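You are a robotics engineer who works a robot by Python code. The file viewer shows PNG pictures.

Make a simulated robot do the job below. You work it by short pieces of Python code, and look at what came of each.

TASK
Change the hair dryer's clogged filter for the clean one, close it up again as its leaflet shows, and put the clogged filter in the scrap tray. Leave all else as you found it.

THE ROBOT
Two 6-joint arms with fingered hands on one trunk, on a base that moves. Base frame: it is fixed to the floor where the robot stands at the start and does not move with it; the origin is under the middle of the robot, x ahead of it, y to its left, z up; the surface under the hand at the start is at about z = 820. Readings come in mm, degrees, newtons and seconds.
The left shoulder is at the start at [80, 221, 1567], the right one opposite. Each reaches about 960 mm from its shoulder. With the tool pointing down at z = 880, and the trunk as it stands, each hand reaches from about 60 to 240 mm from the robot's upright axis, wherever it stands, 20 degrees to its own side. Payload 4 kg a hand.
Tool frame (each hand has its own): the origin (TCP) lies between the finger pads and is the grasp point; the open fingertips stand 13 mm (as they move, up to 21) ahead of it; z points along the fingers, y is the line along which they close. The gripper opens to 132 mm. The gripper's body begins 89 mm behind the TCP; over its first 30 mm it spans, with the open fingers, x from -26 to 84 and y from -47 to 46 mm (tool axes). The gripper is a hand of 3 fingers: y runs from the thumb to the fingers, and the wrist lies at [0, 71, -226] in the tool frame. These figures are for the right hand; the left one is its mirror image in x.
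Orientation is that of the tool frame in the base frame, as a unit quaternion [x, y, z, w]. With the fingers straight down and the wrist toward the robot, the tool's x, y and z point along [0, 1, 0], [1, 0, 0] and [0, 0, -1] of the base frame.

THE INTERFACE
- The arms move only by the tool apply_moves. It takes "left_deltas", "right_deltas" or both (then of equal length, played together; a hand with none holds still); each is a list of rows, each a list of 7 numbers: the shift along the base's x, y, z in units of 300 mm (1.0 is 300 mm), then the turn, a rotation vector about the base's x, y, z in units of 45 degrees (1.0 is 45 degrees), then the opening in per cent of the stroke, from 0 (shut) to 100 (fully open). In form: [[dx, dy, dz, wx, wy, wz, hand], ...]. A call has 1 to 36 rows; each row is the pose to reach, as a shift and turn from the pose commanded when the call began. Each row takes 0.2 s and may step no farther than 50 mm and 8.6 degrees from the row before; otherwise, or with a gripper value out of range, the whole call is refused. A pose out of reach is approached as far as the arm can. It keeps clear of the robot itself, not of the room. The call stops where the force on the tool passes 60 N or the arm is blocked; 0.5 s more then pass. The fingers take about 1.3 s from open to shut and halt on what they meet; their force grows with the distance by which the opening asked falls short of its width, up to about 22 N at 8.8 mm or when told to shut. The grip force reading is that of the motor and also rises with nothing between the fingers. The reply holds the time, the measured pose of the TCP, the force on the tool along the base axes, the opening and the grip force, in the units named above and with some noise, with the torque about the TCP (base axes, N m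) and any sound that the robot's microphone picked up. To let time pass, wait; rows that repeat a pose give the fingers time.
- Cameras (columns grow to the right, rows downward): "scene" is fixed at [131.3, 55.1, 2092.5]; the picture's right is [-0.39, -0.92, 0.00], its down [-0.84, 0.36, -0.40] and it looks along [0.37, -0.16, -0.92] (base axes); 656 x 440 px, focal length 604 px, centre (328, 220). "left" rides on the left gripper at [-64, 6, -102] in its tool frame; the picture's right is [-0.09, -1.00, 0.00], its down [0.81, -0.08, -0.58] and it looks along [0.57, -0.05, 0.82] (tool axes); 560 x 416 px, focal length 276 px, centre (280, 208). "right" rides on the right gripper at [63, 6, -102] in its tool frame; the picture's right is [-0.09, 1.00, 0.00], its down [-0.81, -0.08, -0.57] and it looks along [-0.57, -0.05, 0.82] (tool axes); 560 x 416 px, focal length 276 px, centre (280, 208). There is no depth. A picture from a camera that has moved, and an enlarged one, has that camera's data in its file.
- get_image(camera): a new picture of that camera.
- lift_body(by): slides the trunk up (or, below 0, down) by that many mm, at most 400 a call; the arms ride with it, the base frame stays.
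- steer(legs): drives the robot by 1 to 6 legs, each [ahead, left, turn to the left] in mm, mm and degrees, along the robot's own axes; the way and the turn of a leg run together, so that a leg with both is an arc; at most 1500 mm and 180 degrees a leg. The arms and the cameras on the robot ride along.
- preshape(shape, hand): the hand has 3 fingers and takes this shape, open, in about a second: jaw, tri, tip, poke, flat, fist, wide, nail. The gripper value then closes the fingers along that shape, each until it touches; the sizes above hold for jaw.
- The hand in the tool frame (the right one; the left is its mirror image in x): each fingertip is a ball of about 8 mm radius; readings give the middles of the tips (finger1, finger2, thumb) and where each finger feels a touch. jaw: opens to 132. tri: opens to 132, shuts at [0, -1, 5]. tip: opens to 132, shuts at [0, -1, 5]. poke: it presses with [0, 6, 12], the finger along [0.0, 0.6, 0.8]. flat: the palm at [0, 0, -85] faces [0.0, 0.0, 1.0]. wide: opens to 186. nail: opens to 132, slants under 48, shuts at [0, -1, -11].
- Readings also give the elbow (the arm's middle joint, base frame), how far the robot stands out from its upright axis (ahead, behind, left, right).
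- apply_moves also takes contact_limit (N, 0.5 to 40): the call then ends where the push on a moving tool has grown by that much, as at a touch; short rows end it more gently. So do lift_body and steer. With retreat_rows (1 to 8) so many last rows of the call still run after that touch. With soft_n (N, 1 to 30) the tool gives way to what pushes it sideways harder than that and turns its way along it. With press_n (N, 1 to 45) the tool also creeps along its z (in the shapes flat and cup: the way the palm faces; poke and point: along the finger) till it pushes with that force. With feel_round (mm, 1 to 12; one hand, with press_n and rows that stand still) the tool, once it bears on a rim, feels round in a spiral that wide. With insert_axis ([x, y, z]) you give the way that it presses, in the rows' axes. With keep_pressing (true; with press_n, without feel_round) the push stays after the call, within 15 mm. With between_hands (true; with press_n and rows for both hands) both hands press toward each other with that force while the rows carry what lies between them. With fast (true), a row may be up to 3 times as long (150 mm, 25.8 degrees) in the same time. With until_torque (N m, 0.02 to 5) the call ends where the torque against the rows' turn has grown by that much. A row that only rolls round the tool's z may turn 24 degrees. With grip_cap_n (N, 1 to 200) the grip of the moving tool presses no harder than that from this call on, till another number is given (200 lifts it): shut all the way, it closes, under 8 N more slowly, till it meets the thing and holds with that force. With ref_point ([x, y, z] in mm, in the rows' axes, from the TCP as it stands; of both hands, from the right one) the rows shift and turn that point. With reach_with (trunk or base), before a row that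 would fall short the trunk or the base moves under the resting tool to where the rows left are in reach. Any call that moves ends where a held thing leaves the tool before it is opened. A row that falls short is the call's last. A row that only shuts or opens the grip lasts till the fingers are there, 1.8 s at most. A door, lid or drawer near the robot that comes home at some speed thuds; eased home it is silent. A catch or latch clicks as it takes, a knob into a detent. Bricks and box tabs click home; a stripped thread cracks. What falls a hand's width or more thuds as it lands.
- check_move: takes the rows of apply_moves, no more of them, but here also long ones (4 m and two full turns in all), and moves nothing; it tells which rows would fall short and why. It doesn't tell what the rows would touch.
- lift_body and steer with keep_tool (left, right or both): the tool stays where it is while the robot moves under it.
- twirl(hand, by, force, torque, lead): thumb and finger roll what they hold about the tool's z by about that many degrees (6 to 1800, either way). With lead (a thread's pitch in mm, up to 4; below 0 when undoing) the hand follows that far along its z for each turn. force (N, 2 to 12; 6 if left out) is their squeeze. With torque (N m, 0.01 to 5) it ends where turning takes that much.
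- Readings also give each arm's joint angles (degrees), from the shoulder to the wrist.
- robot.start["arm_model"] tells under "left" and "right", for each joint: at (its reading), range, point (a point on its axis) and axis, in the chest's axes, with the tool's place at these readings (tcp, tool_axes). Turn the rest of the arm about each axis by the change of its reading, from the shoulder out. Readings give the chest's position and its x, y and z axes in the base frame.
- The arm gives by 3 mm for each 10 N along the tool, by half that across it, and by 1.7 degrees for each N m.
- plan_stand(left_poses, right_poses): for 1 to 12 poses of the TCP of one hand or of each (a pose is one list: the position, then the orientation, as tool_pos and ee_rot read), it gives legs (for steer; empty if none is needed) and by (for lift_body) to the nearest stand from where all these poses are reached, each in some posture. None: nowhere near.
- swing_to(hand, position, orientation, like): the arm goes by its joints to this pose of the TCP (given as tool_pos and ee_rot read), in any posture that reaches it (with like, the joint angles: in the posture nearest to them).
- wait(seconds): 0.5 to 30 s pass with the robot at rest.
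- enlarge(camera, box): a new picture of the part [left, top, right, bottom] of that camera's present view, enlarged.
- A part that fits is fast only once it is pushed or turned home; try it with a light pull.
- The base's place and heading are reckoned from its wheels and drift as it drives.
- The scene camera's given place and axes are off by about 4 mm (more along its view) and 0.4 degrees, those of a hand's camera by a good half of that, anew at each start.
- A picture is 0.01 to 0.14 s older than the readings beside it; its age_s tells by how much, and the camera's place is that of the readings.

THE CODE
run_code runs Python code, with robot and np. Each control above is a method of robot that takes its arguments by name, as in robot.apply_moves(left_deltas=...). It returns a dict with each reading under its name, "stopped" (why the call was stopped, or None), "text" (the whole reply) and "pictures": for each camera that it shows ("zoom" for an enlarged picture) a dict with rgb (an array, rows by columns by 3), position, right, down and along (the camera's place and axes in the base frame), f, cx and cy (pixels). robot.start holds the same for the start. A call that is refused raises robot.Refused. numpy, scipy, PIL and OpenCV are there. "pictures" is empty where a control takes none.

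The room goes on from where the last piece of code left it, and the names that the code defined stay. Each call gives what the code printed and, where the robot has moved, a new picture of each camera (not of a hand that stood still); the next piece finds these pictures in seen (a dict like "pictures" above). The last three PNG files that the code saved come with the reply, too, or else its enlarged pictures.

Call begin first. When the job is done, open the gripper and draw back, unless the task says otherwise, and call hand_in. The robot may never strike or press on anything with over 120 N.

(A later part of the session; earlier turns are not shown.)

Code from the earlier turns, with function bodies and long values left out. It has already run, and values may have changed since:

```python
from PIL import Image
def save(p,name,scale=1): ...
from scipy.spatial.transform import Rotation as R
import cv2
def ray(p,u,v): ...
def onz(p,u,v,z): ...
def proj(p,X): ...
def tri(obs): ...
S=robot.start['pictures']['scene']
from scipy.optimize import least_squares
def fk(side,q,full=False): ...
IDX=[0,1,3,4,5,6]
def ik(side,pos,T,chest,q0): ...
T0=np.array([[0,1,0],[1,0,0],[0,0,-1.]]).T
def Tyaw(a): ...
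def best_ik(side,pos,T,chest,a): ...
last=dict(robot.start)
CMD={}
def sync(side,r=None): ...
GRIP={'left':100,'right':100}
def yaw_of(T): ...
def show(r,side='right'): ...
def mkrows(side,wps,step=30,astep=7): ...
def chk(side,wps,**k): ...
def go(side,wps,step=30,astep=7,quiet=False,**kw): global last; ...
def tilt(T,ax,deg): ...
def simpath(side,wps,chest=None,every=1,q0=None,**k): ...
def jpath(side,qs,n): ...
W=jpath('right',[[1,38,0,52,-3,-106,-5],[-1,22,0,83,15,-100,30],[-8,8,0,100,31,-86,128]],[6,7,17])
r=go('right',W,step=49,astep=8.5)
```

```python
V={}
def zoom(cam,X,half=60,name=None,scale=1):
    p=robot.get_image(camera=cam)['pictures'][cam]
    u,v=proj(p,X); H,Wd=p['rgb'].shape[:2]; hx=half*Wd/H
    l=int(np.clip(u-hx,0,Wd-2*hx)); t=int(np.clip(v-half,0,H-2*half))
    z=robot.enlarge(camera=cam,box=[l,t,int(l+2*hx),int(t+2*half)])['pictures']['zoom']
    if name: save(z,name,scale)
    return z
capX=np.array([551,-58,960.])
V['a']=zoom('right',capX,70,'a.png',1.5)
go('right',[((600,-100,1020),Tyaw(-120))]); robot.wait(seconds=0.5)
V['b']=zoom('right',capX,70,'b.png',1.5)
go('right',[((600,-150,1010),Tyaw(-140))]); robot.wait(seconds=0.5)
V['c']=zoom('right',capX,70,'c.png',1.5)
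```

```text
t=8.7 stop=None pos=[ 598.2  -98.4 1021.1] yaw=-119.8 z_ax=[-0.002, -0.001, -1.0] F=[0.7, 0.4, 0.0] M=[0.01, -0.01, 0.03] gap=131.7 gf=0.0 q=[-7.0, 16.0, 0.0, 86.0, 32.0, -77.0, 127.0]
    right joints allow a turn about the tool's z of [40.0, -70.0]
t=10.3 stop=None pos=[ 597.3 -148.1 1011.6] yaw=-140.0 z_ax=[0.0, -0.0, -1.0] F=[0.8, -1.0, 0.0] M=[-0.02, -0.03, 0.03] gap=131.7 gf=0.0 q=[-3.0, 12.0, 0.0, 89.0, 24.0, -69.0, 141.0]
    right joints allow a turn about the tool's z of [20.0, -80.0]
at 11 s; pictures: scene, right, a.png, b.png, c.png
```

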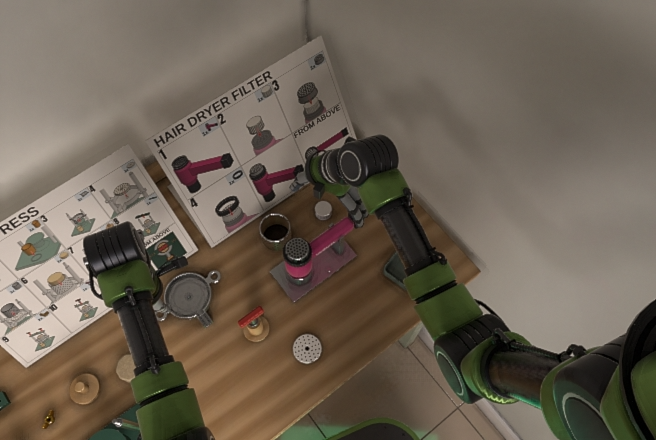

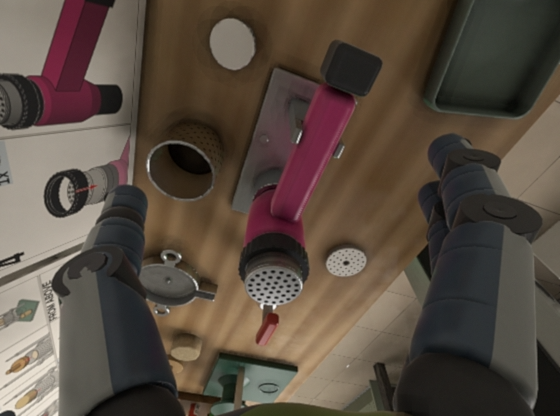

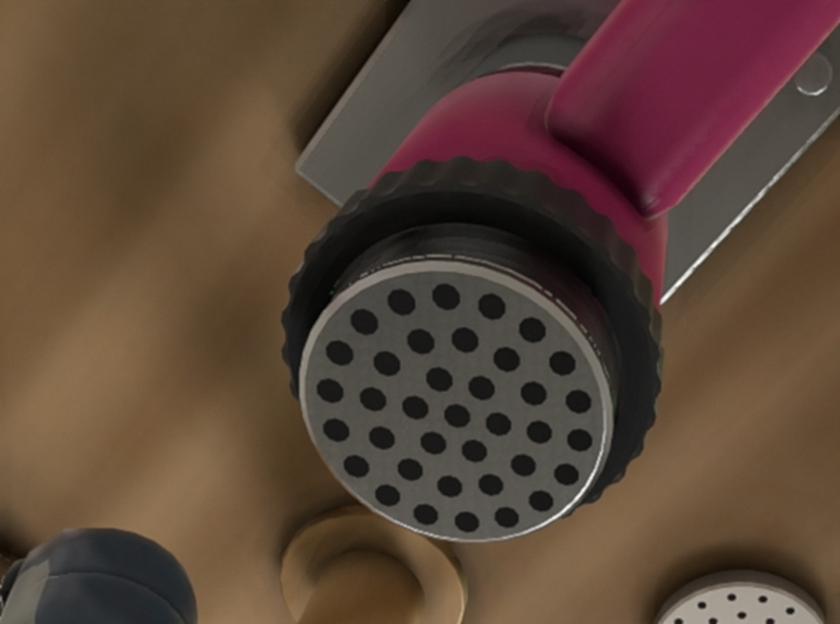

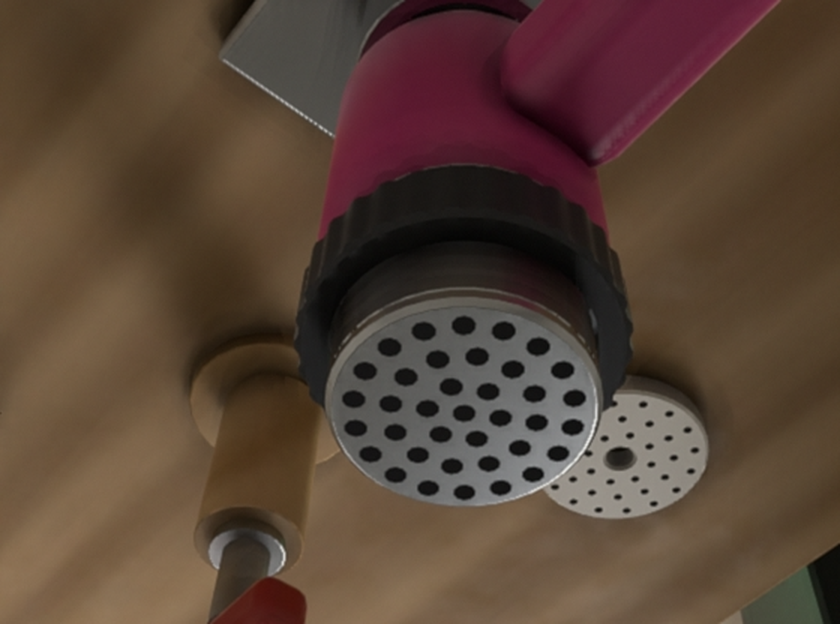

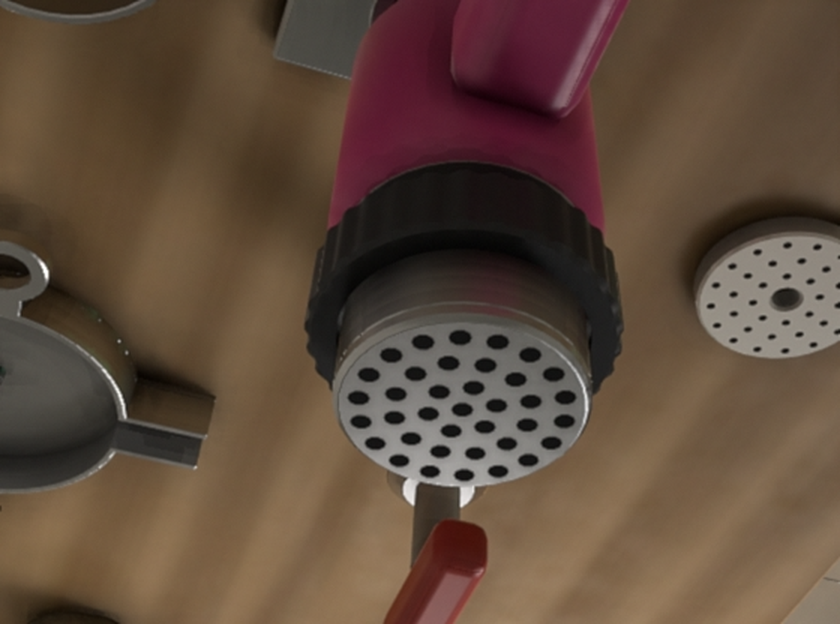

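```python
X,res=tri([(V['a'],457/1.5,415/1.5),(V['b'],464/1.5,413/1.5),(V['c'],462/1.5,409/1.5)]);print(X,res)
print(onz(S,255+(467/1.5-(656-90*5.5)/2)/5.5,210+315/1.5/5.5,X[2]))
from PIL import ImageDraw
def overlay(p,circs,name,scale=1.5,pts=()):
    im=Image.fromarray(np.asarray(p['rgb']).astype(np.uint8)); im=im.resize((int(im.width*scale),int(im.height*scale)),Image.LANCZOS)
    d=ImageDraw.Draw(im); cols=['yellow','cyan','lime','red','orange','white','magenta']
    for i,(c,rad) in enumerate(circs):
        for a in np.radians(np.arange(0,360,6)):
            u,v=proj(p,np.array(c)+rad*np.array([np.cos(a),np.sin(a),0]))*scale
            d.ellipse([u-1,v-1,u+1,v+1],fill=cols[i%7])
    for P in pts:
        u,v=proj(p,P)*scale; d.line([u-5,v,u+5,v],fill='red'); d.line([u,v-5,u,v+5],fill='red')
    if name: im.save(name)
    return im
def rad_h(p,u,v,c):
    # for an edge point: radius for given z list
    return [(z,round(np.linalg.norm(onz(p,u,v,z)[:2]-c[:2]),1)) for z in np.arange(round(c[2])-35,round(c[2])+1,5)]
print(rad_h(V['b'],326/1.5,405/1.5,X))
for k in 'abc':
    overlay(V[k],[(X,23),(X-[0,0,14],23.5),(X-[0,0,14],29.5),(X-[0,0,27],29.5)],k+'.png')
```

```text
[541.3 -58.8 977.2] [array([-3.7, -2.8]), array([-0.9,  1.5]), array([ 4. , -0.6])]
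[546.7 -56.2 977.2]
[(np.int64(942), np.float64(39.8)), (np.int64(947), np.float64(36.1)), (np.int64(952), np.float64(32.6)), (np.int64(957), np.float64(29.3)), (np.int64(962), np.float64(26.5)), (np.int64(967), np.float64(24.2)), (np.int64(972), np.float64(22.6)), (np.int64(977), np.float64(21.8))]
at 11 s; pictures: a.png, b.png, c.png
```

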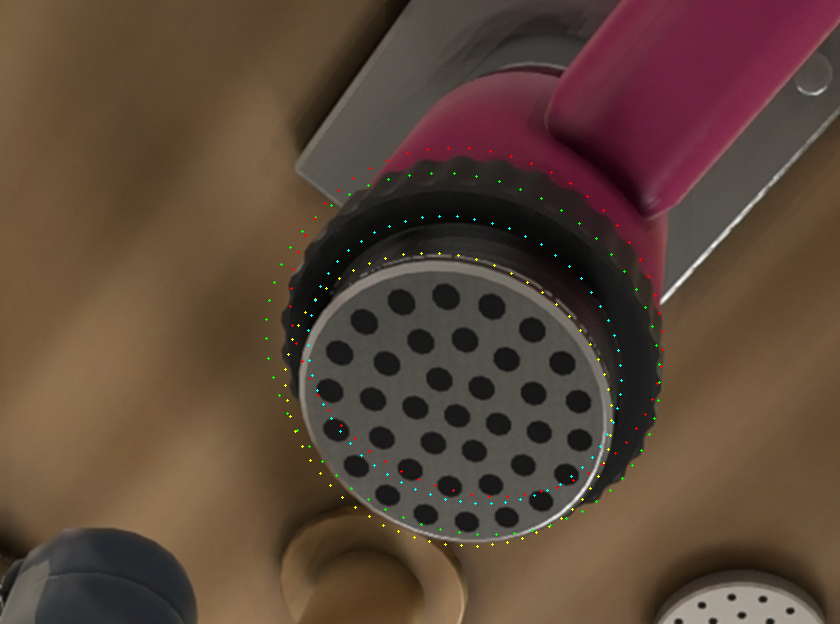

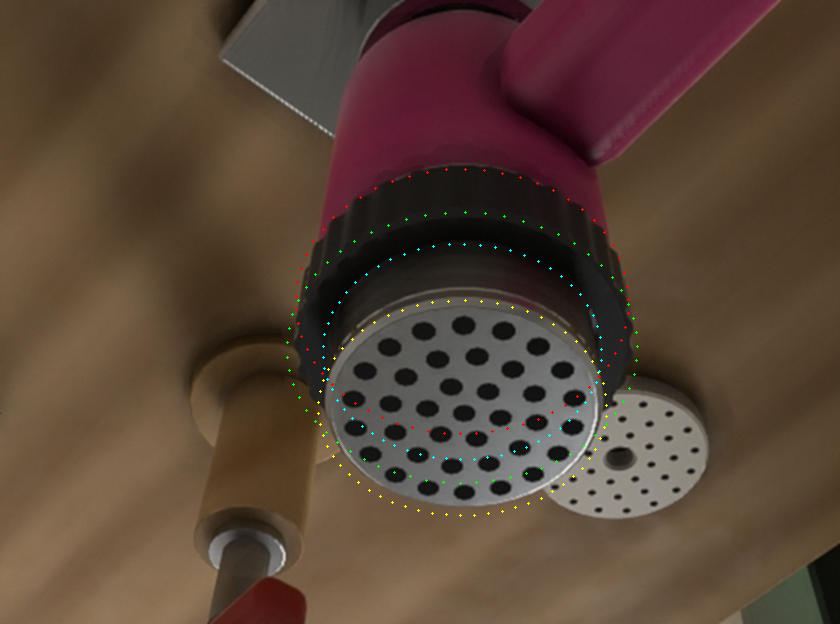

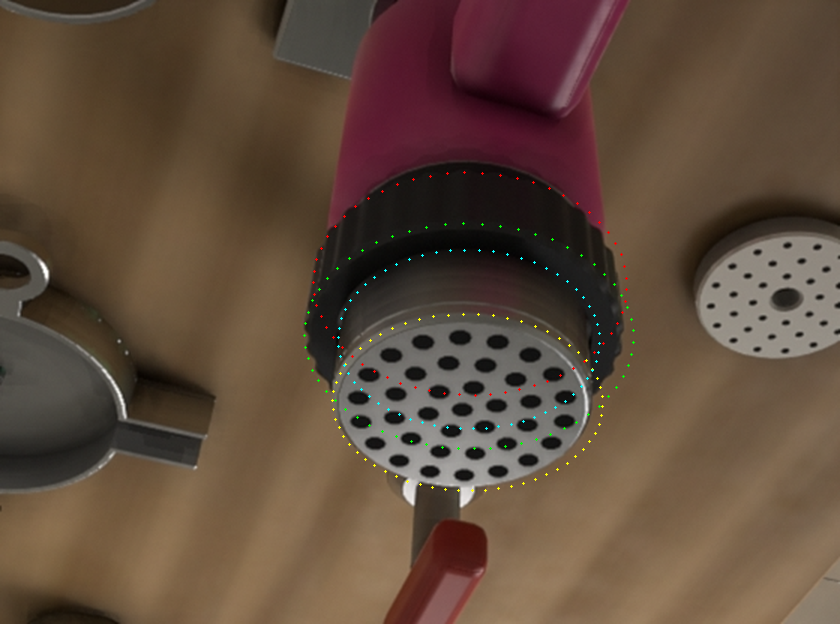

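```python
capX=X.copy()
CL=dict(pos=np.array([-64,6,-102.]),right=np.array([-0.09,-1.0,0]),down=np.array([0.81,-0.08,-0.58]),along=np.array([0.57,-0.05,0.82]))
def cam_in_tool(p,r,side):
    T=R.from_quat(r[side+'_ee_rot']).as_matrix(); o=np.array(r[side+'_tool_pos'])
    return dict(pos=T.T@(np.array(p['position'])-o),right=T.T@p['right'],down=T.T@p['down'],along=T.T@p['along'])
CL=cam_in_tool(robot.start['pictures']['left'],robot.start,'left');CR=cam_in_tool(robot.start['pictures']['right'],robot.start,'right')
def lookpose(C,cpos,target,roll):
    d=np.array(target,float)-cpos; d/=np.linalg.norm(d)
    rgt=np.cross(d,[0,0,1.]); rgt/=np.linalg.norm(rgt); dn=np.cross(d,rgt)
    Wm=R.from_rotvec(d*np.radians(roll)).as_matrix()@np.c_[rgt,dn,d]
    T=R.from_matrix(Wm@np.c_[C['right'],C['down'],C['along']].T).as_matrix()
    return cpos-T@C['pos'],T
chest=np.array([4,0,1567-70.])
for cpos in [np.array([440,190,995.]),np.array([500,215,995.]),np.array([380,150,995.])]:
  for roll in range(-180,180,30):
    p,T=lookpose(CL,cpos,(541,-59,965),roll)
    b=None
    for q0 in ([0,10,0,90,0,-60,0],[0,10,0,90,60,-60,90],[0,10,0,90,-60,-60,-90],[0,10,0,90,60,-60,-90],[0,10,0,90,-60,-60,90]):
        q,e=ik('left',p,T,chest,q0)
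        if e<1 and q[5]<0: b=q;break
    if b is not None:
        pts=fk('left',b,True)[2]
        print(cpos,roll,p,np.round(T[:,2],2).tolist(),np.round(b[IDX]).astype(int),'wrist',pts[5]+chest,'elb',pts[3]+chest,'tips z',round((p+T@[0,75,5])[2]),round((p+T@[0,-75,5])[2]))
```

```text
[440. 190. 995.] -180 [487.1  79.4 975.2] [0.28, -0.69, -0.66] [  -2  -16  111   30  -38 -156] wrist [ 356.6  213.3 1119.8] elb [  12.7  223.1 1126.3] tips z 967 977
[440. 190. 995.] -150 [489.9  80.3 977. ] [0.55, -0.59, -0.59] [ -5 -23 108  87 -14 128] wrist [ 308.3  199.8 1070. ] elb [ -27.9  231.3 1136. ] tips z 932 1016
[440. 190. 995.] -120 [491.5  80.6 980.1] [0.76, -0.54, -0.38] [ -6 -22  96 150 -38  46] wrist [ 288.6  200.  1002.1] elb [ -26.8  232.1 1135.7] tips z 912 1045
[440. 190. 995.] -90 [491.4  80.2 983.6] [0.84, -0.54, -0.09] [ -2 -15  78 148 -71  24] wrist [302.9 213.9 934.3] elb [  17.   223.2 1125.5] tips z 909 1057
[440. 190. 995.] -60 [489.8  79.1 986.5] [0.78, -0.6, 0.2] [   4   -3   56  135 -102    2] wrist [347.2 237.9 884.7] elb [  97.4  222.3 1120.8] tips z 927 1048
[440. 190. 995.] 30 [481.   75.6 986. ] [0.06, -0.91, 0.4] [  10   31   16   60 -114  -95] wrist [522.  302.7 934.8] elb [ 301.8  262.3 1196.1] tips z 1031 945
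[440. 190. 995.] 60 [479.4  75.4 982.9] [-0.15, -0.97, 0.19] [  10   20   50   52 -110 -100] wrist [ 541.7  302.5 1002.7] elb [ 238.9  249.2 1157.1] tips z 1051 916
[440. 190. 995.] 90 [479.4  75.8 979.4] [-0.23, -0.97, -0.09] [   9   12   73   42 -100 -111] wrist [ 527.4  288.6 1070.5] elb [ 194.   238.4 1138.7] tips z 1054 904
[440. 190. 995.] 120 [481.1  76.8 976.5] [-0.17, -0.91, -0.38] [   6    4   92   34  -86 -123] wrist [ 483.1  264.6 1120.1] elb [ 141.1  227.8 1125.6] tips z 1036 913
[440. 190. 995.] 150 [483.9  78.1 975. ] [0.02, -0.81, -0.59] [   3   -6  105   28  -66 -137] wrist [ 420.6  237.1 1138.1] elb [  77.3  221.1 1120.4] tips z 1005 939
[500. 215. 995.] -150 [522.8  96.6 977.4] [0.4, -0.71, -0.58] [  7 -12 100  85 -39 129] wrist [ 374.2  255.6 1069.8] elb [  36.5  216.1 1122.8] tips z 933 1016
[500. 215. 995.] -120 [524.4  96.5 980.5] [0.61, -0.7, -0.37] [  8 -13  88 123 -55  74] wrist [ 355.2  260.2 1001.9] elb [  36.3  214.9 1122.9] tips z 912 1045
[500. 215. 995.] -90 [524.2  96.1 984. ] [0.69, -0.72, -0.09] [ 10  -5  68 133 -85  42] wrist [372.3 270.2 934. ] elb [  87.1  222.4 1120.5] tips z 910 1057
[500. 215. 995.] 90 [511.5  94.7 979.8] [-0.45, -0.89, -0.09] [   7   28   49   37 -102 -125] wrist [ 608.1  290.6 1070.3] elb [ 285.9  248.3 1183.4] tips z 1054 905
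[500. 215. 995.] 120 [513.4  95.3 976.9] [-0.38, -0.85, -0.38] [   7   16   76   35  -91 -136] wrist [ 559.4  277.9 1119.9] elb [ 218.8  237.6 1147.6] tips z 1037 913
[500. 215. 995.] 150 [516.4  95.9 975.4] [-0.17, -0.79, -0.58] [   6    5   93   36  -74 -152] wrist [ 492.1  265.8 1137.9] elb [ 150.2  228.8 1127.2] tips z 1005 940
[380. 150. 995.] -180 [455.   56.1 974.9] [0.46, -0.59, -0.66] [ -18  -24  117  -20  -33 -100] wrist [ 293.5  150.  1119.9] elb [ -32.3  258.7 1139.2] tips z 966 977
[380. 150. 995.] -150 [457.4  57.7 976.8] [0.69, -0.42, -0.59] [-30 -27 111 -91 -26 -50] wrist [ 250.6  124.  1070.1] elb [ -40.8  290.2 1146.7] tips z 932 1016
[380. 150. 995.] -120 [458.9  58.4 979.9] [0.87, -0.31, -0.38] [ -34  -26   98 -143  -42  -21] wrist [ 231.5  119.1 1002.2] elb [ -28.5  294.6 1143.6] tips z 911 1045
[380. 150. 995.] -60 [457.7  56.5 986.2] [0.91, -0.37, 0.19] [-14 -13  65 154 -86 -19] wrist [277.6 171.5 884.9] elb [  36.7  232.2 1122.9] tips z 926 1048
[380. 150. 995.] -30 [455.3  54.5 987.8] [0.76, -0.51, 0.4] [  -1   -3   52  125 -104  -36] wrist [330.5 214.8 866.9] elb [  98.5  220.7 1120.9] tips z 958 1021
[380. 150. 995.] 0 [452.5  52.4 987.6] [0.53, -0.7, 0.48] [   6    4   48   98 -110  -58] wrist [385.8 254.7 885.2] elb [ 141.1  227.9 1125.6] tips z 996 984
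[380. 150. 995.] 30 [450.1  50.8 985.7] [0.3, -0.86, 0.4] [  10    5   58   77 -107  -74] wrist [428.8 280.7 935. ] elb [ 147.2  232.7 1126.8] tips z 1030 945
[380. 150. 995.] 60 [448.6  50.1 982.6] [0.12, -0.97, 0.19] [  10    2   73   60 -101  -86] wrist [ 447.9  285.6 1002.8] elb [ 130.7  230.1 1124. ] tips z 1051 916
[380. 150. 995.] 90 [448.6  50.5 979.2] [0.04, -0.99, -0.09] [  8  -3  90  45 -91 -96] wrist [ 438.   268.3 1070.6] elb [ 100.5  223.9 1121. ] tips z 1053 904
[380. 150. 995.] 120 [449.9  52.  976.3] [0.08, -0.92, -0.38] [   2   -9  105   29  -77 -106] wrist [ 401.7  233.3 1120.2] elb [  57.9  220.4 1121. ] tips z 1036 913
[380. 150. 995.] 150 [452.2  54.  974.7] [0.23, -0.77, -0.59] [  -7  -17  115   12  -56 -111] wrist [ 348.8  189.9 1138.2] elb [   7.2  229.7 1127.4] tips z 1004 939
at 11 s; pictures: none, as the robot has not moved
```

```python
print('red top',tri([(S,251,317),(V['b'],270/1.5,600/1.5)]))
pL,TL=lookpose(CL,np.array([435,215,1000.]),(541,-59,965),165)
qL,e=ik('left',pL,TL,chest,[3,-6,0,105,28,-66,-137]);print(pL,qL,e)
WL=jpath('left',[[1,5,0,100,5,-90,-25],qL],[7,20])
for w in WL[::2]+[WL[-1]]:
    print(w[0],np.round(w[1][:,2],2).tolist(),'tips',w[0]+w[1]@[0,80,8],w[0]+w[1]@[0,-80,8],'cam',w[0]+w[1]@[-84,0,-100])
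chk('left',WL,step=49,astep=8.5);
```

```text
red top (array([466.8,  68.9, 905.4]), [array([4.6, 1.4]), array([-23.8,   2.9])])
[478.6 103.2 978.9] [   5.3  -11.7    0.   110.6   30.9  -56.4 -150.5] 3.799962880043064e-13
[611.7 213.7 993. ] [0.53, -0.05, -0.84] tips [ 683.5  210.1 1029.1] [548.6 216.5 943.4] cam [ 553.2  135.1 1079.2]
[ 621.3  199.5 1011.2] [0.63, -0.15, -0.76] tips [ 686.6  188.9 1056.8] [566.  207.7 953.4] cam [ 542.7  131.9 1090.5]
[ 627.1  186.  1034.1] [0.71, -0.24, -0.67] tips [ 683.9  168.8 1088.3] [581.6 199.2 969.1] cam [ 530.9  130.  1102.3]
[ 628.9  173.3 1060.8] [0.76, -0.33, -0.56] tips [ 675.1  150.1 1122.4] [594.8 191.2 990.3] cam [ 518.2  129.4 1114.5]
[ 617.5  151.2 1063.7] [0.72, -0.47, -0.52] tips [ 653.4  118.5 1127.7] [593.  176.5 991.5] cam [ 496.6  130.5 1108.5]
[ 602.7  132.2 1066.6] [0.65, -0.59, -0.48] tips [ 626.2   91.6 1132. ] [589.7 163.2 993.6] cam [ 476.8  134.9 1101.2]
[ 585.7  116.5 1068.8] [0.57, -0.69, -0.45] tips [ 595.    70.4 1134. ] [585.4 151.5 996.5] cam [ 459.9  142.2 1092.7]
[ 567.2  104.4 1069.8] [0.48, -0.77, -0.43] tips [ 561.6   54.9 1132.9] [580.5 141.6 999.7] cam [ 446.3  151.7 1083.4]
[ 548.4   96.  1069.1] [0.39, -0.82, -0.43] tips [ 527.9   45.3 1128. ] [ 575.2  133.7 1003.3] cam [ 436.4  162.9 1074. ]
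[ 530.4   91.2 1066.7] [0.3, -0.84, -0.45] tips [ 495.6   41.3 1119.3] [ 570.   127.7 1007. ] cam [ 430.3  175.1 1064.9]
[ 513.9   89.8 1062.7] [0.23, -0.85, -0.48] tips [ 466.3   42.4 1106.8] [ 565.2  123.6 1010.9] cam [ 427.9  187.9 1057.1]
[ 499.8   91.5 1057.3] [0.17, -0.83, -0.53] tips [ 441.2   48.  1091.2] [ 561.1  121.6 1014.9] cam [ 428.7  200.9 1051.1]
[ 488.5   96.  1051.1] [0.14, -0.8, -0.59] tips [ 421.4   57.8 1073.5] [ 557.8  121.4 1019.3] cam [ 432.3  213.8 1047.8]
[ 480.4  103.1 1044.6] [0.13, -0.75, -0.65] tips [ 407.3   71.2 1054.7] [ 555.5  123.1 1024. ] cam [ 437.8  226.5 1047.6]
[ 480.4  103.1 1044.6] [0.13, -0.75, -0.65] tips [ 407.3   71.2 1054.7] [ 555.5  123.1 1024. ] cam [ 437.8  226.5 1047.6]
27 every row is in reach
left fingertips at the last pose, as now bent (base frame): [[407.0, 82.0, 1049.0], [416.0, 68.0, 1066.0], [549.0, 124.0, 1029.0]]
at 11 s; pictures: scene
```

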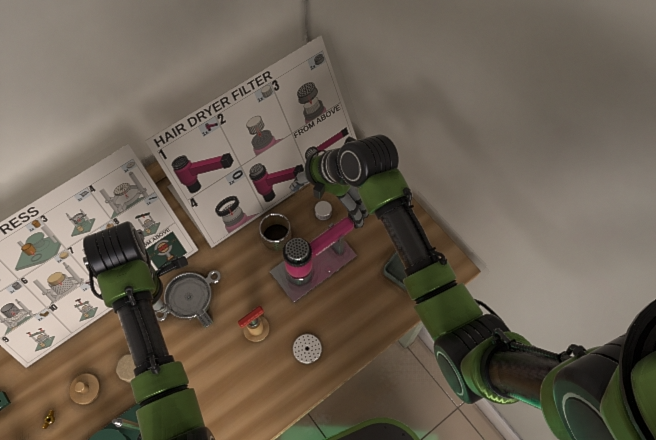

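```python
go('left',WL,step=49,astep=8.5)
go('right',[((590,-140,1100),Tyaw(-130))])
r=robot.lift_body(by=-70); last=r; sync('left');sync('right'); show(r);show(r,'left'); print(r['chest position'])
robot.wait(seconds=0.5)
def zl(X,half=40,name='l.png',scale=1.5):
    z=zoom('left',X,half)
    im=Image.fromarray(np.asarray(z['rgb']).astype(np.uint8)); im=im.resize((int(im.width*scale),int(im.height*scale)),Image.LANCZOS)
    if name: im.rotate(180).save(name)
    return z
V['L0']=zl(capX-[0,0,15],40)
```

```text
t=17.4 stop=None pos=[ 479.2  103.6 1045.7] yaw=-160.6 z_ax=[0.13, -0.754, -0.644] F=[-0.5, -0.2, -0.4] M=[0.01, 0.0, -0.01] gap=131.9 gf=0.0 q=[6.0, -12.0, 0.0, 110.0, 31.0, -56.0, -150.0]
    left joints allow a turn about the tool's z of [10.0, -90.0]
t=18.9 stop=None pos=[ 587.8 -139.6 1100.6] yaw=-130.1 z_ax=[0.005, -0.004, -1.0] F=[-0.3, 0.2, 0.4] M=[0.0, -0.01, 0.0] gap=131.7 gf=0.1 q=[-3.0, 15.0, 0.0, 101.0, 28.0, -86.0, 139.0]
    right joints allow a turn about the tool's z of [30.0, -50.0]
t=20.2 stop=None pos=[ 587.2 -138.4 1030.9] yaw=-130.1 z_ax=[0.004, -0.001, -1.0] F=[-0.7, 1.1, -0.4] M=[0.01, 0.02, 0.02] gap=131.7 gf=0.1 q=[-3.0, 15.0, 0.0, 100.0, 28.0, -86.0, 139.0]
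t=20.2 stop=None pos=[479.  103.3 977.1] yaw=-160.6 z_ax=[0.13, -0.754, -0.644] F=[0.6, -0.3, -0.2] M=[0.0, 0.02, 0.01] gap=131.9 gf=0.0 q=[5.0, -12.0, 0.0, 110.0, 31.0, -56.0, -151.0]
[3.8, 0.8, 1501.1]
at 21 s; pictures: scene, right, left, l.png
```

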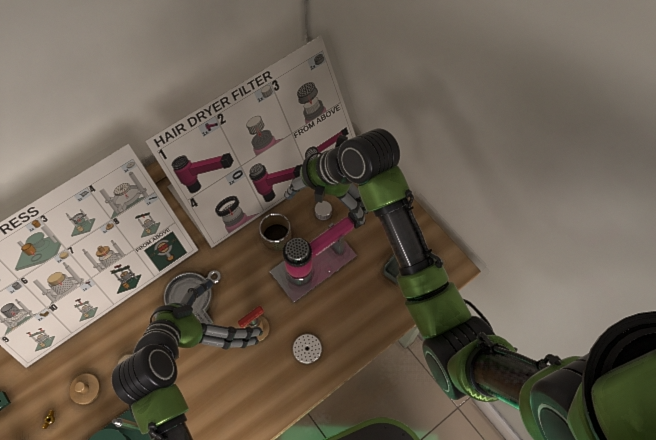

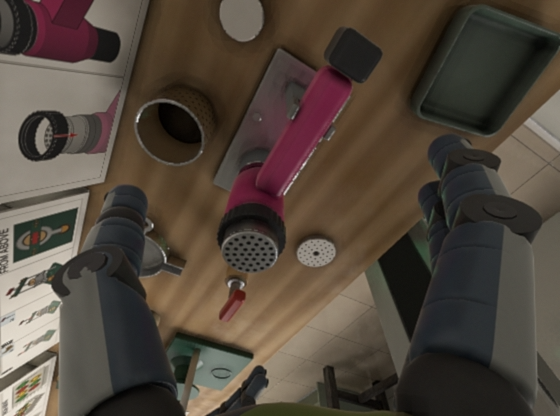

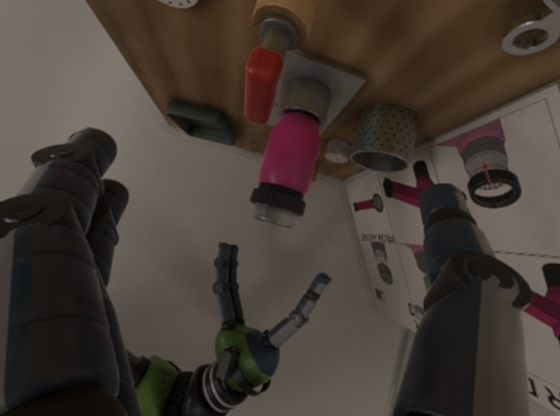

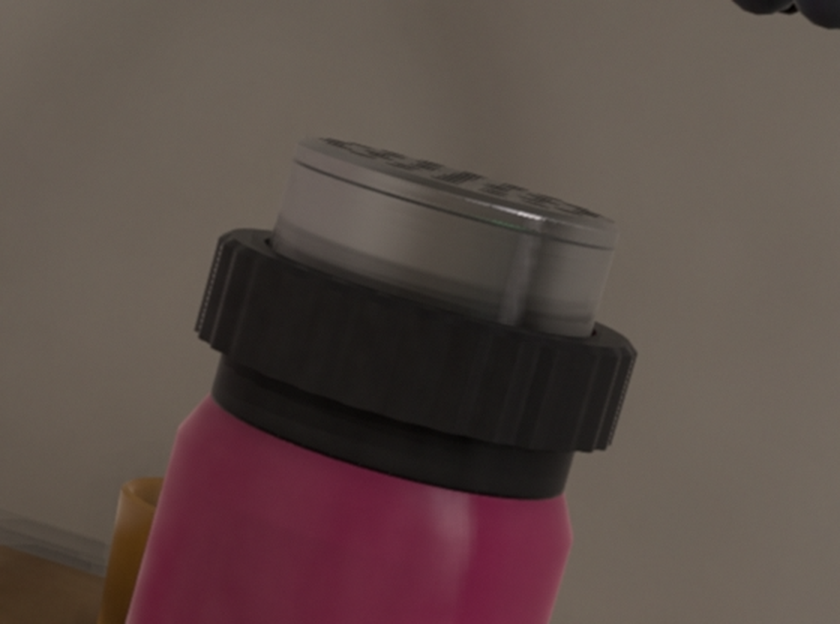

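```python
def side_rect(z,c,name=None,hw=45,z0=None,z1=None,s=9,gain=1.6):
    c=np.array(c,float); z0=c[2]-40 if z0 is None else z0; z1=c[2]+25 if z1 is None else z1
    d=c-np.array(z['position']); d[2]=0; d/=np.linalg.norm(d); rg=np.cross(d,[0,0,1.])
    us=np.arange(-hw,hw,1/s); zs=np.arange(z1,z0,-1/s)
    P=np.array([c[0],c[1],0])+us[None,:,None]*rg+zs[:,None,None]*np.array([0,0,1.])
    D=P-np.array(z['position']); dz=D@z['along']
    mx=(z['cx']+z['f']*(D@z['right'])/dz-0.5).astype(np.float32); my=(z['cy']+z['f']*(D@z['down'])/dz-0.5).astype(np.float32)
    img=cv2.remap(np.asarray(z['rgb']).astype(np.uint8),mx,my,cv2.INTER_CUBIC)
    img=(255*np.clip(img/255*gain,0,1)**0.8).astype(np.uint8)
    im=Image.fromarray(img); dr=ImageDraw.Draw(im)
    for zz in range(int(np.ceil(z0/5)*5),int(z1)+1,5):
        y=(z1-zz)*s; dr.line([0,y,14,y],fill='yellow'); dr.line([im.width-14,y,im.width,y],fill='yellow'); dr.text((16,y-5),str(zz),fill='yellow')
        for uu in range(-int(hw//10)*10,int(hw)+1,10): x=(uu+hw)*s; dr.line([x-2,y,x+2,y],fill='cyan' if uu else 'red')
    for uu in range(-int(hw//10)*10,int(hw)+1,10): dr.text(((uu+hw)*s-6,2),str(uu),fill='yellow')
    if name: im.save(name)
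    return im
def holes(z,c,rad=21):
    g=cv2.cvtColor(np.asarray(z['rgb']).astype(np.uint8),cv2.COLOR_RGB2GRAY).astype(float)
    poly=np.array([proj(z,np.array(c)+rad*np.array([np.cos(a),np.sin(a),0])) for a in np.radians(np.arange(0,360,10))])
    m=np.zeros(g.shape,np.uint8); cv2.fillPoly(m,[poly.astype(np.int32)],1)
    th=(np.percentile(g[m>0],8)+np.percentile(g[m>0],70))/2
    n,lab,st,cen=cv2.connectedComponentsWithStats((g<th).astype(np.uint8))
    cs=[cen[i]+0.5 for i in range(1,n) if 20<st[i,4]<900 and cv2.pointPolygonTest(poly.astype(np.float32),tuple(cen[i]),True)>-12]
    P=np.array([onz(z,u,v,c[2]) for u,v in cs]); mu=P.mean(0); i=np.argmin(np.linalg.norm(P-mu,axis=1))
    return cs[i],len(cs),mu
OBS=[]
def obs_cap():
    robot.wait(seconds=0.5)
    z=zoom('right',capX,60); uv,n,mu=holes(z,capX); OBS.append((z,uv)); print(n,uv,onz(z,*uv,capX[2]),mu)
for pos,a in [((541,-59,1030),-150),((541,-59,1030),-115),((541,-59,1030),-80),((500,-59,1015),-80),((590,-59,1010),-90),((580,-110,1010),-150),((510,-30,1010),-150),((541,-59,1005),-120)]:
    go('right',[(pos,Tyaw(a))]); obs_cap()
side_rect(V['L0'],capX-[0,0,15],'l.png');
```

```text
t=22.2 stop=None pos=[ 542.1  -60.  1029.8] yaw=-150.0 z_ax=[-0.001, 0.003, -1.0] F=[-1.3, 0.3, 0.2] M=[-0.01, 0.01, -0.02] gap=131.7 gf=0.1 q=[-17.0, 9.0, 0.0, 108.0, 8.0, -78.0, 169.0]
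    right joints allow a turn about the tool's z of [0.0, -80.0]
37 [273.5 219. ] [542.1 -56.7 977.2] [542.  -56.7 977.2]
t=24.2 stop=None pos=[ 540.7  -60.4 1030.6] yaw=-114.8 z_ax=[-0.001, -0.004, -1.0] F=[0.1, 0.6, 0.0] M=[-0.05, 0.0, -0.01] gap=131.7 gf=0.0 q=[-13.0, 12.0, 0.0, 104.0, 30.0, -89.0, 134.0]
    right joints allow a turn about the tool's z of [30.0, -40.0]
38 [282.3 213.9] [540.4 -58.2 977.2] [541.  -58.1 977.2]
t=26.3 stop=None pos=[ 539.4  -60.6 1029.6] yaw=-79.8 z_ax=[-0.002, -0.004, -1.0] F=[-0.7, 0.2, 0.6] M=[0.03, 0.0, 0.03] gap=131.7 gf=0.1 q=[-11.0, 18.0, 0.0, 96.0, 42.0, -108.0, 106.0]
    right joints allow a turn about the tool's z of [70.0, -10.0]
38 [291.3 207.6] [541.7 -60.3 977.2] [541.4 -60.8 977.2]
t=27.9 stop=None pos=[ 500.   -59.4 1014.9] yaw=-79.8 z_ax=[-0.001, -0.006, -1.0] F=[-0.5, 0.7, 0.3] M=[-0.01, 0.0, -0.01] gap=131.7 gf=0.0 q=[-12.0, 12.0, 0.0, 102.0, 42.0, -107.0, 107.0]
    right joints allow a turn about the tool's z of [70.0, -10.0]
37 [289.6 223.9] [539.8 -59.8 977.2] [539.7 -59.8 977.2]
t=29.8 stop=None pos=[ 589.2  -60.4 1009.9] yaw=-89.8 z_ax=[-0.004, -0.004, -1.0] F=[0.0, 0.2, 0.5] M=[-0.01, 0.01, 0.02] gap=131.7 gf=0.0 q=[-10.0, 23.0, 0.0, 85.0, 40.0, -98.0, 109.0]
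    right joints allow a turn about the tool's z of [60.0, -30.0]
38 [285.5 213.5] [540.2 -59.4 977.2] [540.1 -59.9 977.2]
t=32.6 stop=None pos=[ 579.8 -110.7 1009.5] yaw=-150.0 z_ax=[-0.001, 0.005, -1.0] F=[0.6, 0.2, 0.4] M=[-0.03, 0.01, 0.0] gap=131.7 gf=0.0 q=[-10.0, 12.0, 0.0, 101.0, 14.0, -75.0, 160.0]
    right joints allow a turn about the tool's z of [10.0, -80.0]
37 [275.1 208. ] [542.7 -58.4 977.2] [542.7 -58.4 977.2]
t=34.7 stop=None pos=[ 509.8  -31.8 1009.4] yaw=-149.3 z_ax=[-0.002, 0.004, -1.0] F=[-0.9, 0.2, -0.3] M=[0.02, 0.02, -0.01] gap=131.7 gf=0.0 q=[-22.0, 5.0, 0.0, 109.0, 6.0, -75.0, 172.0]
    right joints allow a turn about the tool's z of [0.0, -90.0]
37 [270.8 223.9] [541.9 -56.7 977.2] [541.9 -56.7 977.2]
t=36.8 stop=None pos=[ 541.3  -59.5 1004.6] yaw=-119.8 z_ax=[-0.004, 0.001, -1.0] F=[0.2, 0.4, -0.5] M=[-0.01, -0.03, -0.02] gap=131.7 gf=0.1 q=[-13.0, 10.0, 0.0, 102.0, 28.0, -83.0, 137.0]
    right joints allow a turn about the tool's z of [30.0, -50.0]
37 [277.7 209.9] [541.7 -58.1 977.2] [541.7 -58.1 977.2]
at 37 s; pictures: scene, right, l.png
```

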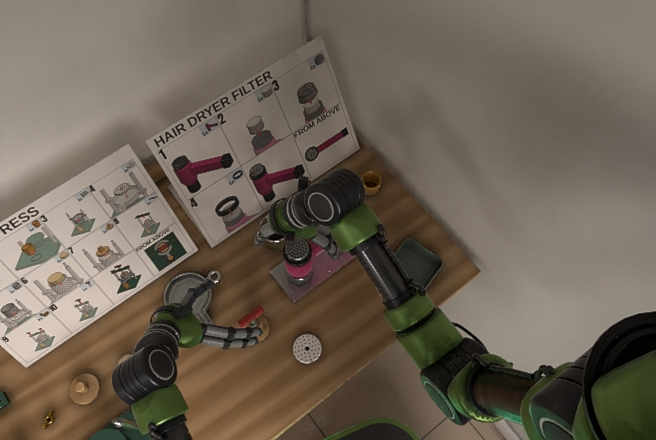

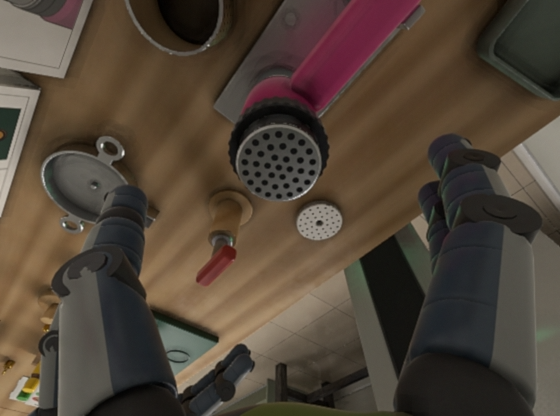

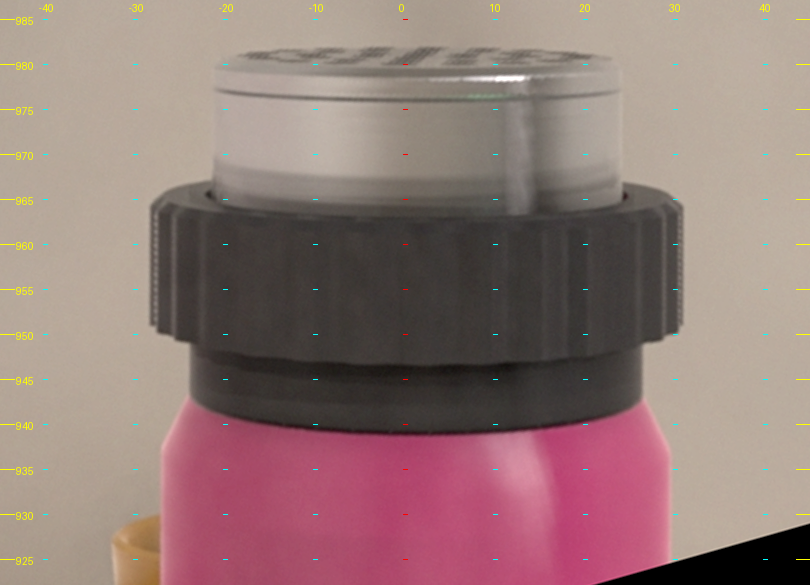

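```python
MR=np.c_[CR['right'],CR['down'],CR['along']]
def corr(p,x):
    M=np.c_[p['right'],p['down'],p['along']]; T=M@np.linalg.inv(MR)
    M2=T@R.from_rotvec(np.radians(x[3:6])).as_matrix()@MR
    q=dict(p); q['position']=np.array(p['position'])+T@x[:3]; q['right'],q['down'],q['along']=M2.T
    return q
def f(x):
    res=[]
    for z,uv in OBS:
        zc=corr(z,x[3:]); dist=np.linalg.norm(x[:3]-zc['position'])
        res+=list((proj(zc,x[:3])-uv)*dist/z['f']/0.4)
    return np.r_[res,x[3:6]/1.5,x[6:9]/0.2]
s=least_squares(f,np.r_[capX,np.zeros(6)]); print(np.round(s.x,2).tolist()); print(np.round(s.fun*0.4,2).tolist())
print(np.round(np.sqrt(np.diag(np.linalg.inv(s.jac.T@s.jac))),2).tolist())
XC=s.x[3:]; capC=s.x[:3]
r=robot.preshape(shape='tri',hand='right'); last=r; print(r['right_fingertips'],r['right_finger_gap']); GRIP['right']=100
r=go('right',[(None,None,55)]); print(r['right_fingertips'])
zl(capX+[0,0,10],80);
```

```text
[543.41, -59.61, 975.22, 3.26, 0.39, 0.02, 0.02, 0.14, 0.09]
[0.1, -0.29, -0.17, -0.42, -0.42, 1.05, 0.13, -0.47, 0.01, -0.79, -0.13, 0.5, 0.14, -0.09, 0.33, 0.36, 0.87, 0.1, 0.0, 0.03, 0.27, 0.18]
[0.28, 0.29, 1.68, 0.52, 0.56, 1.5, 0.18, 0.19, 0.15]
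[[12.3, 73.9, 5.1], [-11.6, 74.0, 5.6], [-0.7, -74.8, 5.0]] 131.7
t=39.7 stop=None pos=[ 541.4  -59.7 1004.6] yaw=-119.8 z_ax=[-0.004, 0.001, -1.0] F=[0.4, -0.8, -0.3] M=[-0.02, -0.01, 0.03] gap=72.1 gf=0.0 q=[-13.0, 10.0, 0.0, 102.0, 28.0, -83.0, 137.0]
    left_mean force [0.01, 0.08, 0.06]
    right_mean force [-0.17, -0.17, 0.18]
    right joints allow a turn about the tool's z of [30.0, -50.0]
[[12.2, 44.0, 5.5], [-11.8, 44.3, 5.7], [0.0, -45.6, 3.8]]
at 40 s; pictures: scene, right, l.png
```

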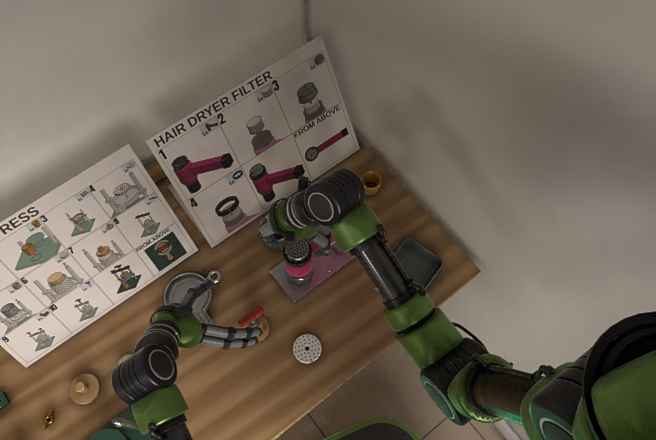

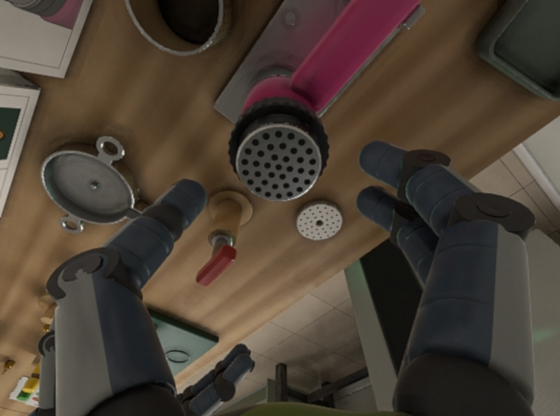

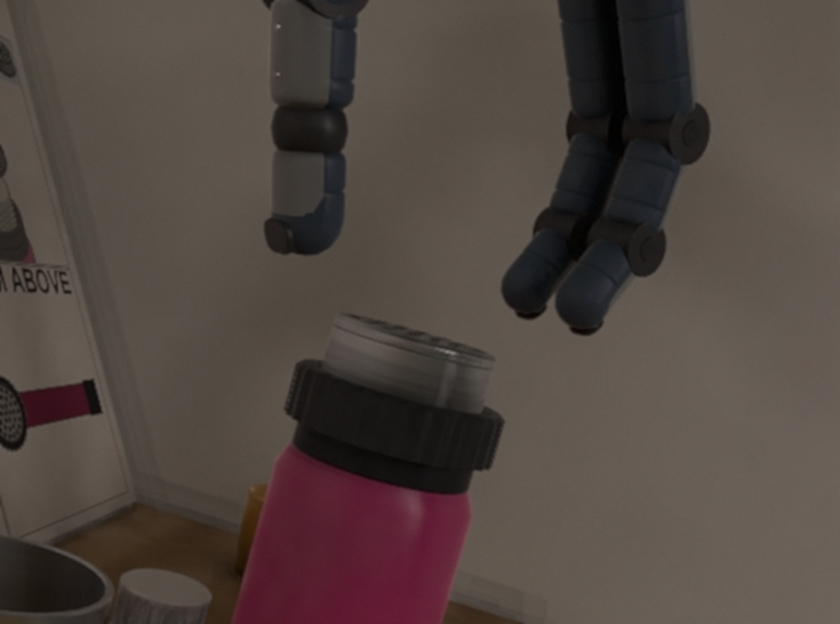

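```python
AX=capC[:2].copy()
def P(z,xy=None): 
    xy=AX if xy is None else xy
    return np.array([xy[0],xy[1],z],float)
r=go('right',[(P(1000),Tyaw(-120),0),(None,None,0)]); print(r['right_fingertips'])
r=go('right',[(P(982),None)],step=1,contact_limit=2); print(r['text'][:200])
r=robot.wait(seconds=0.7); show(r); print(r['right_fingertips'])
z=zl(P(975),50,None); side_rect(z,P(975),'l.png',z0=935,z1=1010);
go('right',[(P(1002),None)]);
```

```text
t=40.8 stop=None pos=[541.7 -60.3 999.9] yaw=-119.8 z_ax=[-0.004, 0.001, -1.0] F=[-0.8, -0.1, -0.8] M=[-0.04, 0.01, -0.01] gap=46.6 gf=0.1 q=[-13.0, 10.0, 0.0, 101.0, 28.0, -83.0, 136.0]
    right joints allow a turn about the tool's z of [30.0, -60.0]
[[12.2, 31.8, 5.4], [-12.4, 32.1, 5.1], [0.1, -33.4, 4.0]]
t=43.7 stop=stopped in row 12 (right hand): the force on the tool changed by as much as was asked; the commanded pose now lies on the row's line, as far along as the tool got pos=[543.3 -60.5 992.5] yaw=-119.8 z_ax=[-0.004, 0.001, -1.0] F=[0.1, -0.8, -0.1] M=[0.01, -0.01, 0.03] gap=0.1 gf=22.2 q=[-13.0, 10.0, 0.0, 100.0, 29.0, -82.0, 136.0]
    right joints allow a turn about the tool's z of [30.0, -60.0]
    stopped in row 12 (right hand) the force on the tool changed by as much as was asked; the commanded pose now lies on the row's line, as far along as the tool got
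time_s: 43.7
left_tool_pos: [479.3, 102.2, 975.8]
left_ee_rot: [0.763, -0.49, 0.285, 0.311]
left_wrist_force: [0.4, 0.2, 0.7]
left_torque: [0.0, 0.0, -0.04]
left_finger_gap: 131.9
left_finger_force: 0
t=44.4 stop=None pos=[543.2 -60.1 992.4] yaw=-119.8 z_ax=[-0.004, 0.001, -1.0] F=[0.0, -0.7, 1.5] M=[-0.03, -0.01, 0.0] gap=0.1 gf=22.0 q=[-13.0, 10.0, 0.0, 100.0, 29.0, -82.0, 136.0]
    left_mean force [-0.3, 0.06, 0.05]
    right_mean force [-0.09, -0.05, 0.63]
[[12.1, 2.2, 3.5], [-11.7, 3.4, 3.8], [0.3, -1.3, 1.3]]
t=45.2 stop=None pos=[ 543.1  -60.  1001. ] yaw=-119.8 z_ax=[-0.004, 0.001, -1.0] F=[0.0, -0.1, -0.4] M=[0.0, -0.01, 0.01] gap=0.1 gf=22.3 q=[-13.0, 10.0, 0.0, 101.0, 28.0, -83.0, 137.0]
    right joints allow a turn about the tool's z of [30.0, -60.0]
at 45 s; pictures: scene, right, l.png
```

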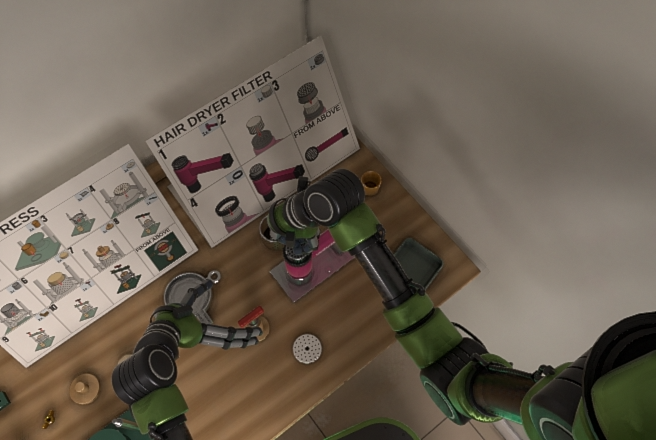

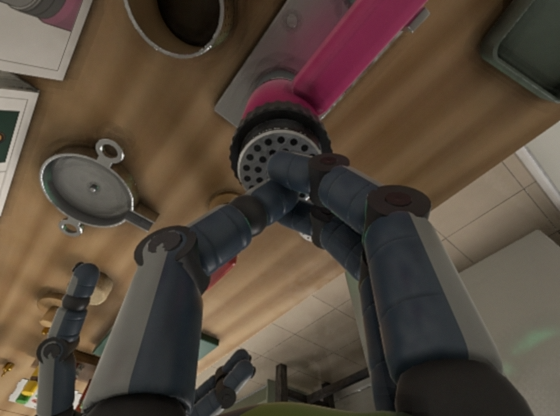

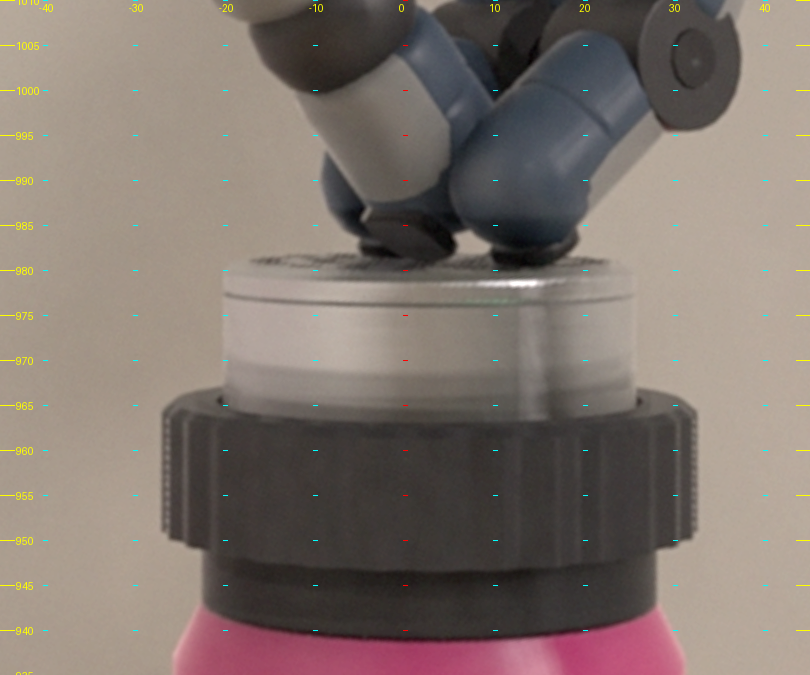

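```python
ZCAP=979.5
s=least_squares(lambda x: np.r_[f(x),(x[2]-ZCAP)/0.5],np.r_[capX,np.zeros(6)]); print(np.round(s.x,2).tolist()); XC=s.x[3:]; capC=s.x[:3]; AX=capC[:2].copy()
def hold(side,g,n=1,**kw): return go(side,[(None,None,g)]*n,**kw)
def mean_pose(side='right',n=4):
    ps=[]
    for i in range(n):
        r=robot.wait(seconds=0.5); ps.append(r[side+'_tool_pos'])
    return np.mean(ps,0),r
go('right',[(P(1005),Tyaw(-148),62)])
go('right',[(P(962),None)],step=10,contact_limit=6)
p,r=mean_pose(); print(p,CMD['right'][0])
def sv(name='l.png',z0=930,z1=1010,half=50,c=None,**k):
    c=P((z0+z1)/2) if c is None else c
    z=zl(c,half,None); side_rect(z,c,name,z0=z0,z1=z1,**k); return z
sv(hw=55,s=8);
```

```text
[543.36, -59.61, 979.15, 3.25, 0.37, -3.11, 0.02, 0.01, 0.08]
t=46.7 stop=None pos=[ 543.1  -61.1 1004.5] yaw=-147.9 z_ax=[0.001, -0.003, -1.0] F=[0.0, -0.4, 0.4] M=[-0.03, 0.01, -0.03] gap=81.1 gf=0.1 q=[-17.0, 8.0, 0.0, 105.0, 10.0, -74.0, 166.0]
    right joints allow a turn about the tool's z of [0.0, -80.0]
t=49.0 stop=None pos=[544.3 -59.3 961.6] yaw=-147.9 z_ax=[0.001, -0.003, -1.0] F=[0.9, -0.8, 0.2] M=[0.01, 0.0, -0.02] gap=81.1 gf=0.1 q=[-17.0, 6.0, 0.0, 99.0, 10.0, -67.0, 164.0]
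    right joints allow a turn about the tool's z of [0.0, -90.0]
[544.4 -59.2 961.6] [543.4 -59.6 962. ]
at 51 s; pictures: scene, right, l.png
```

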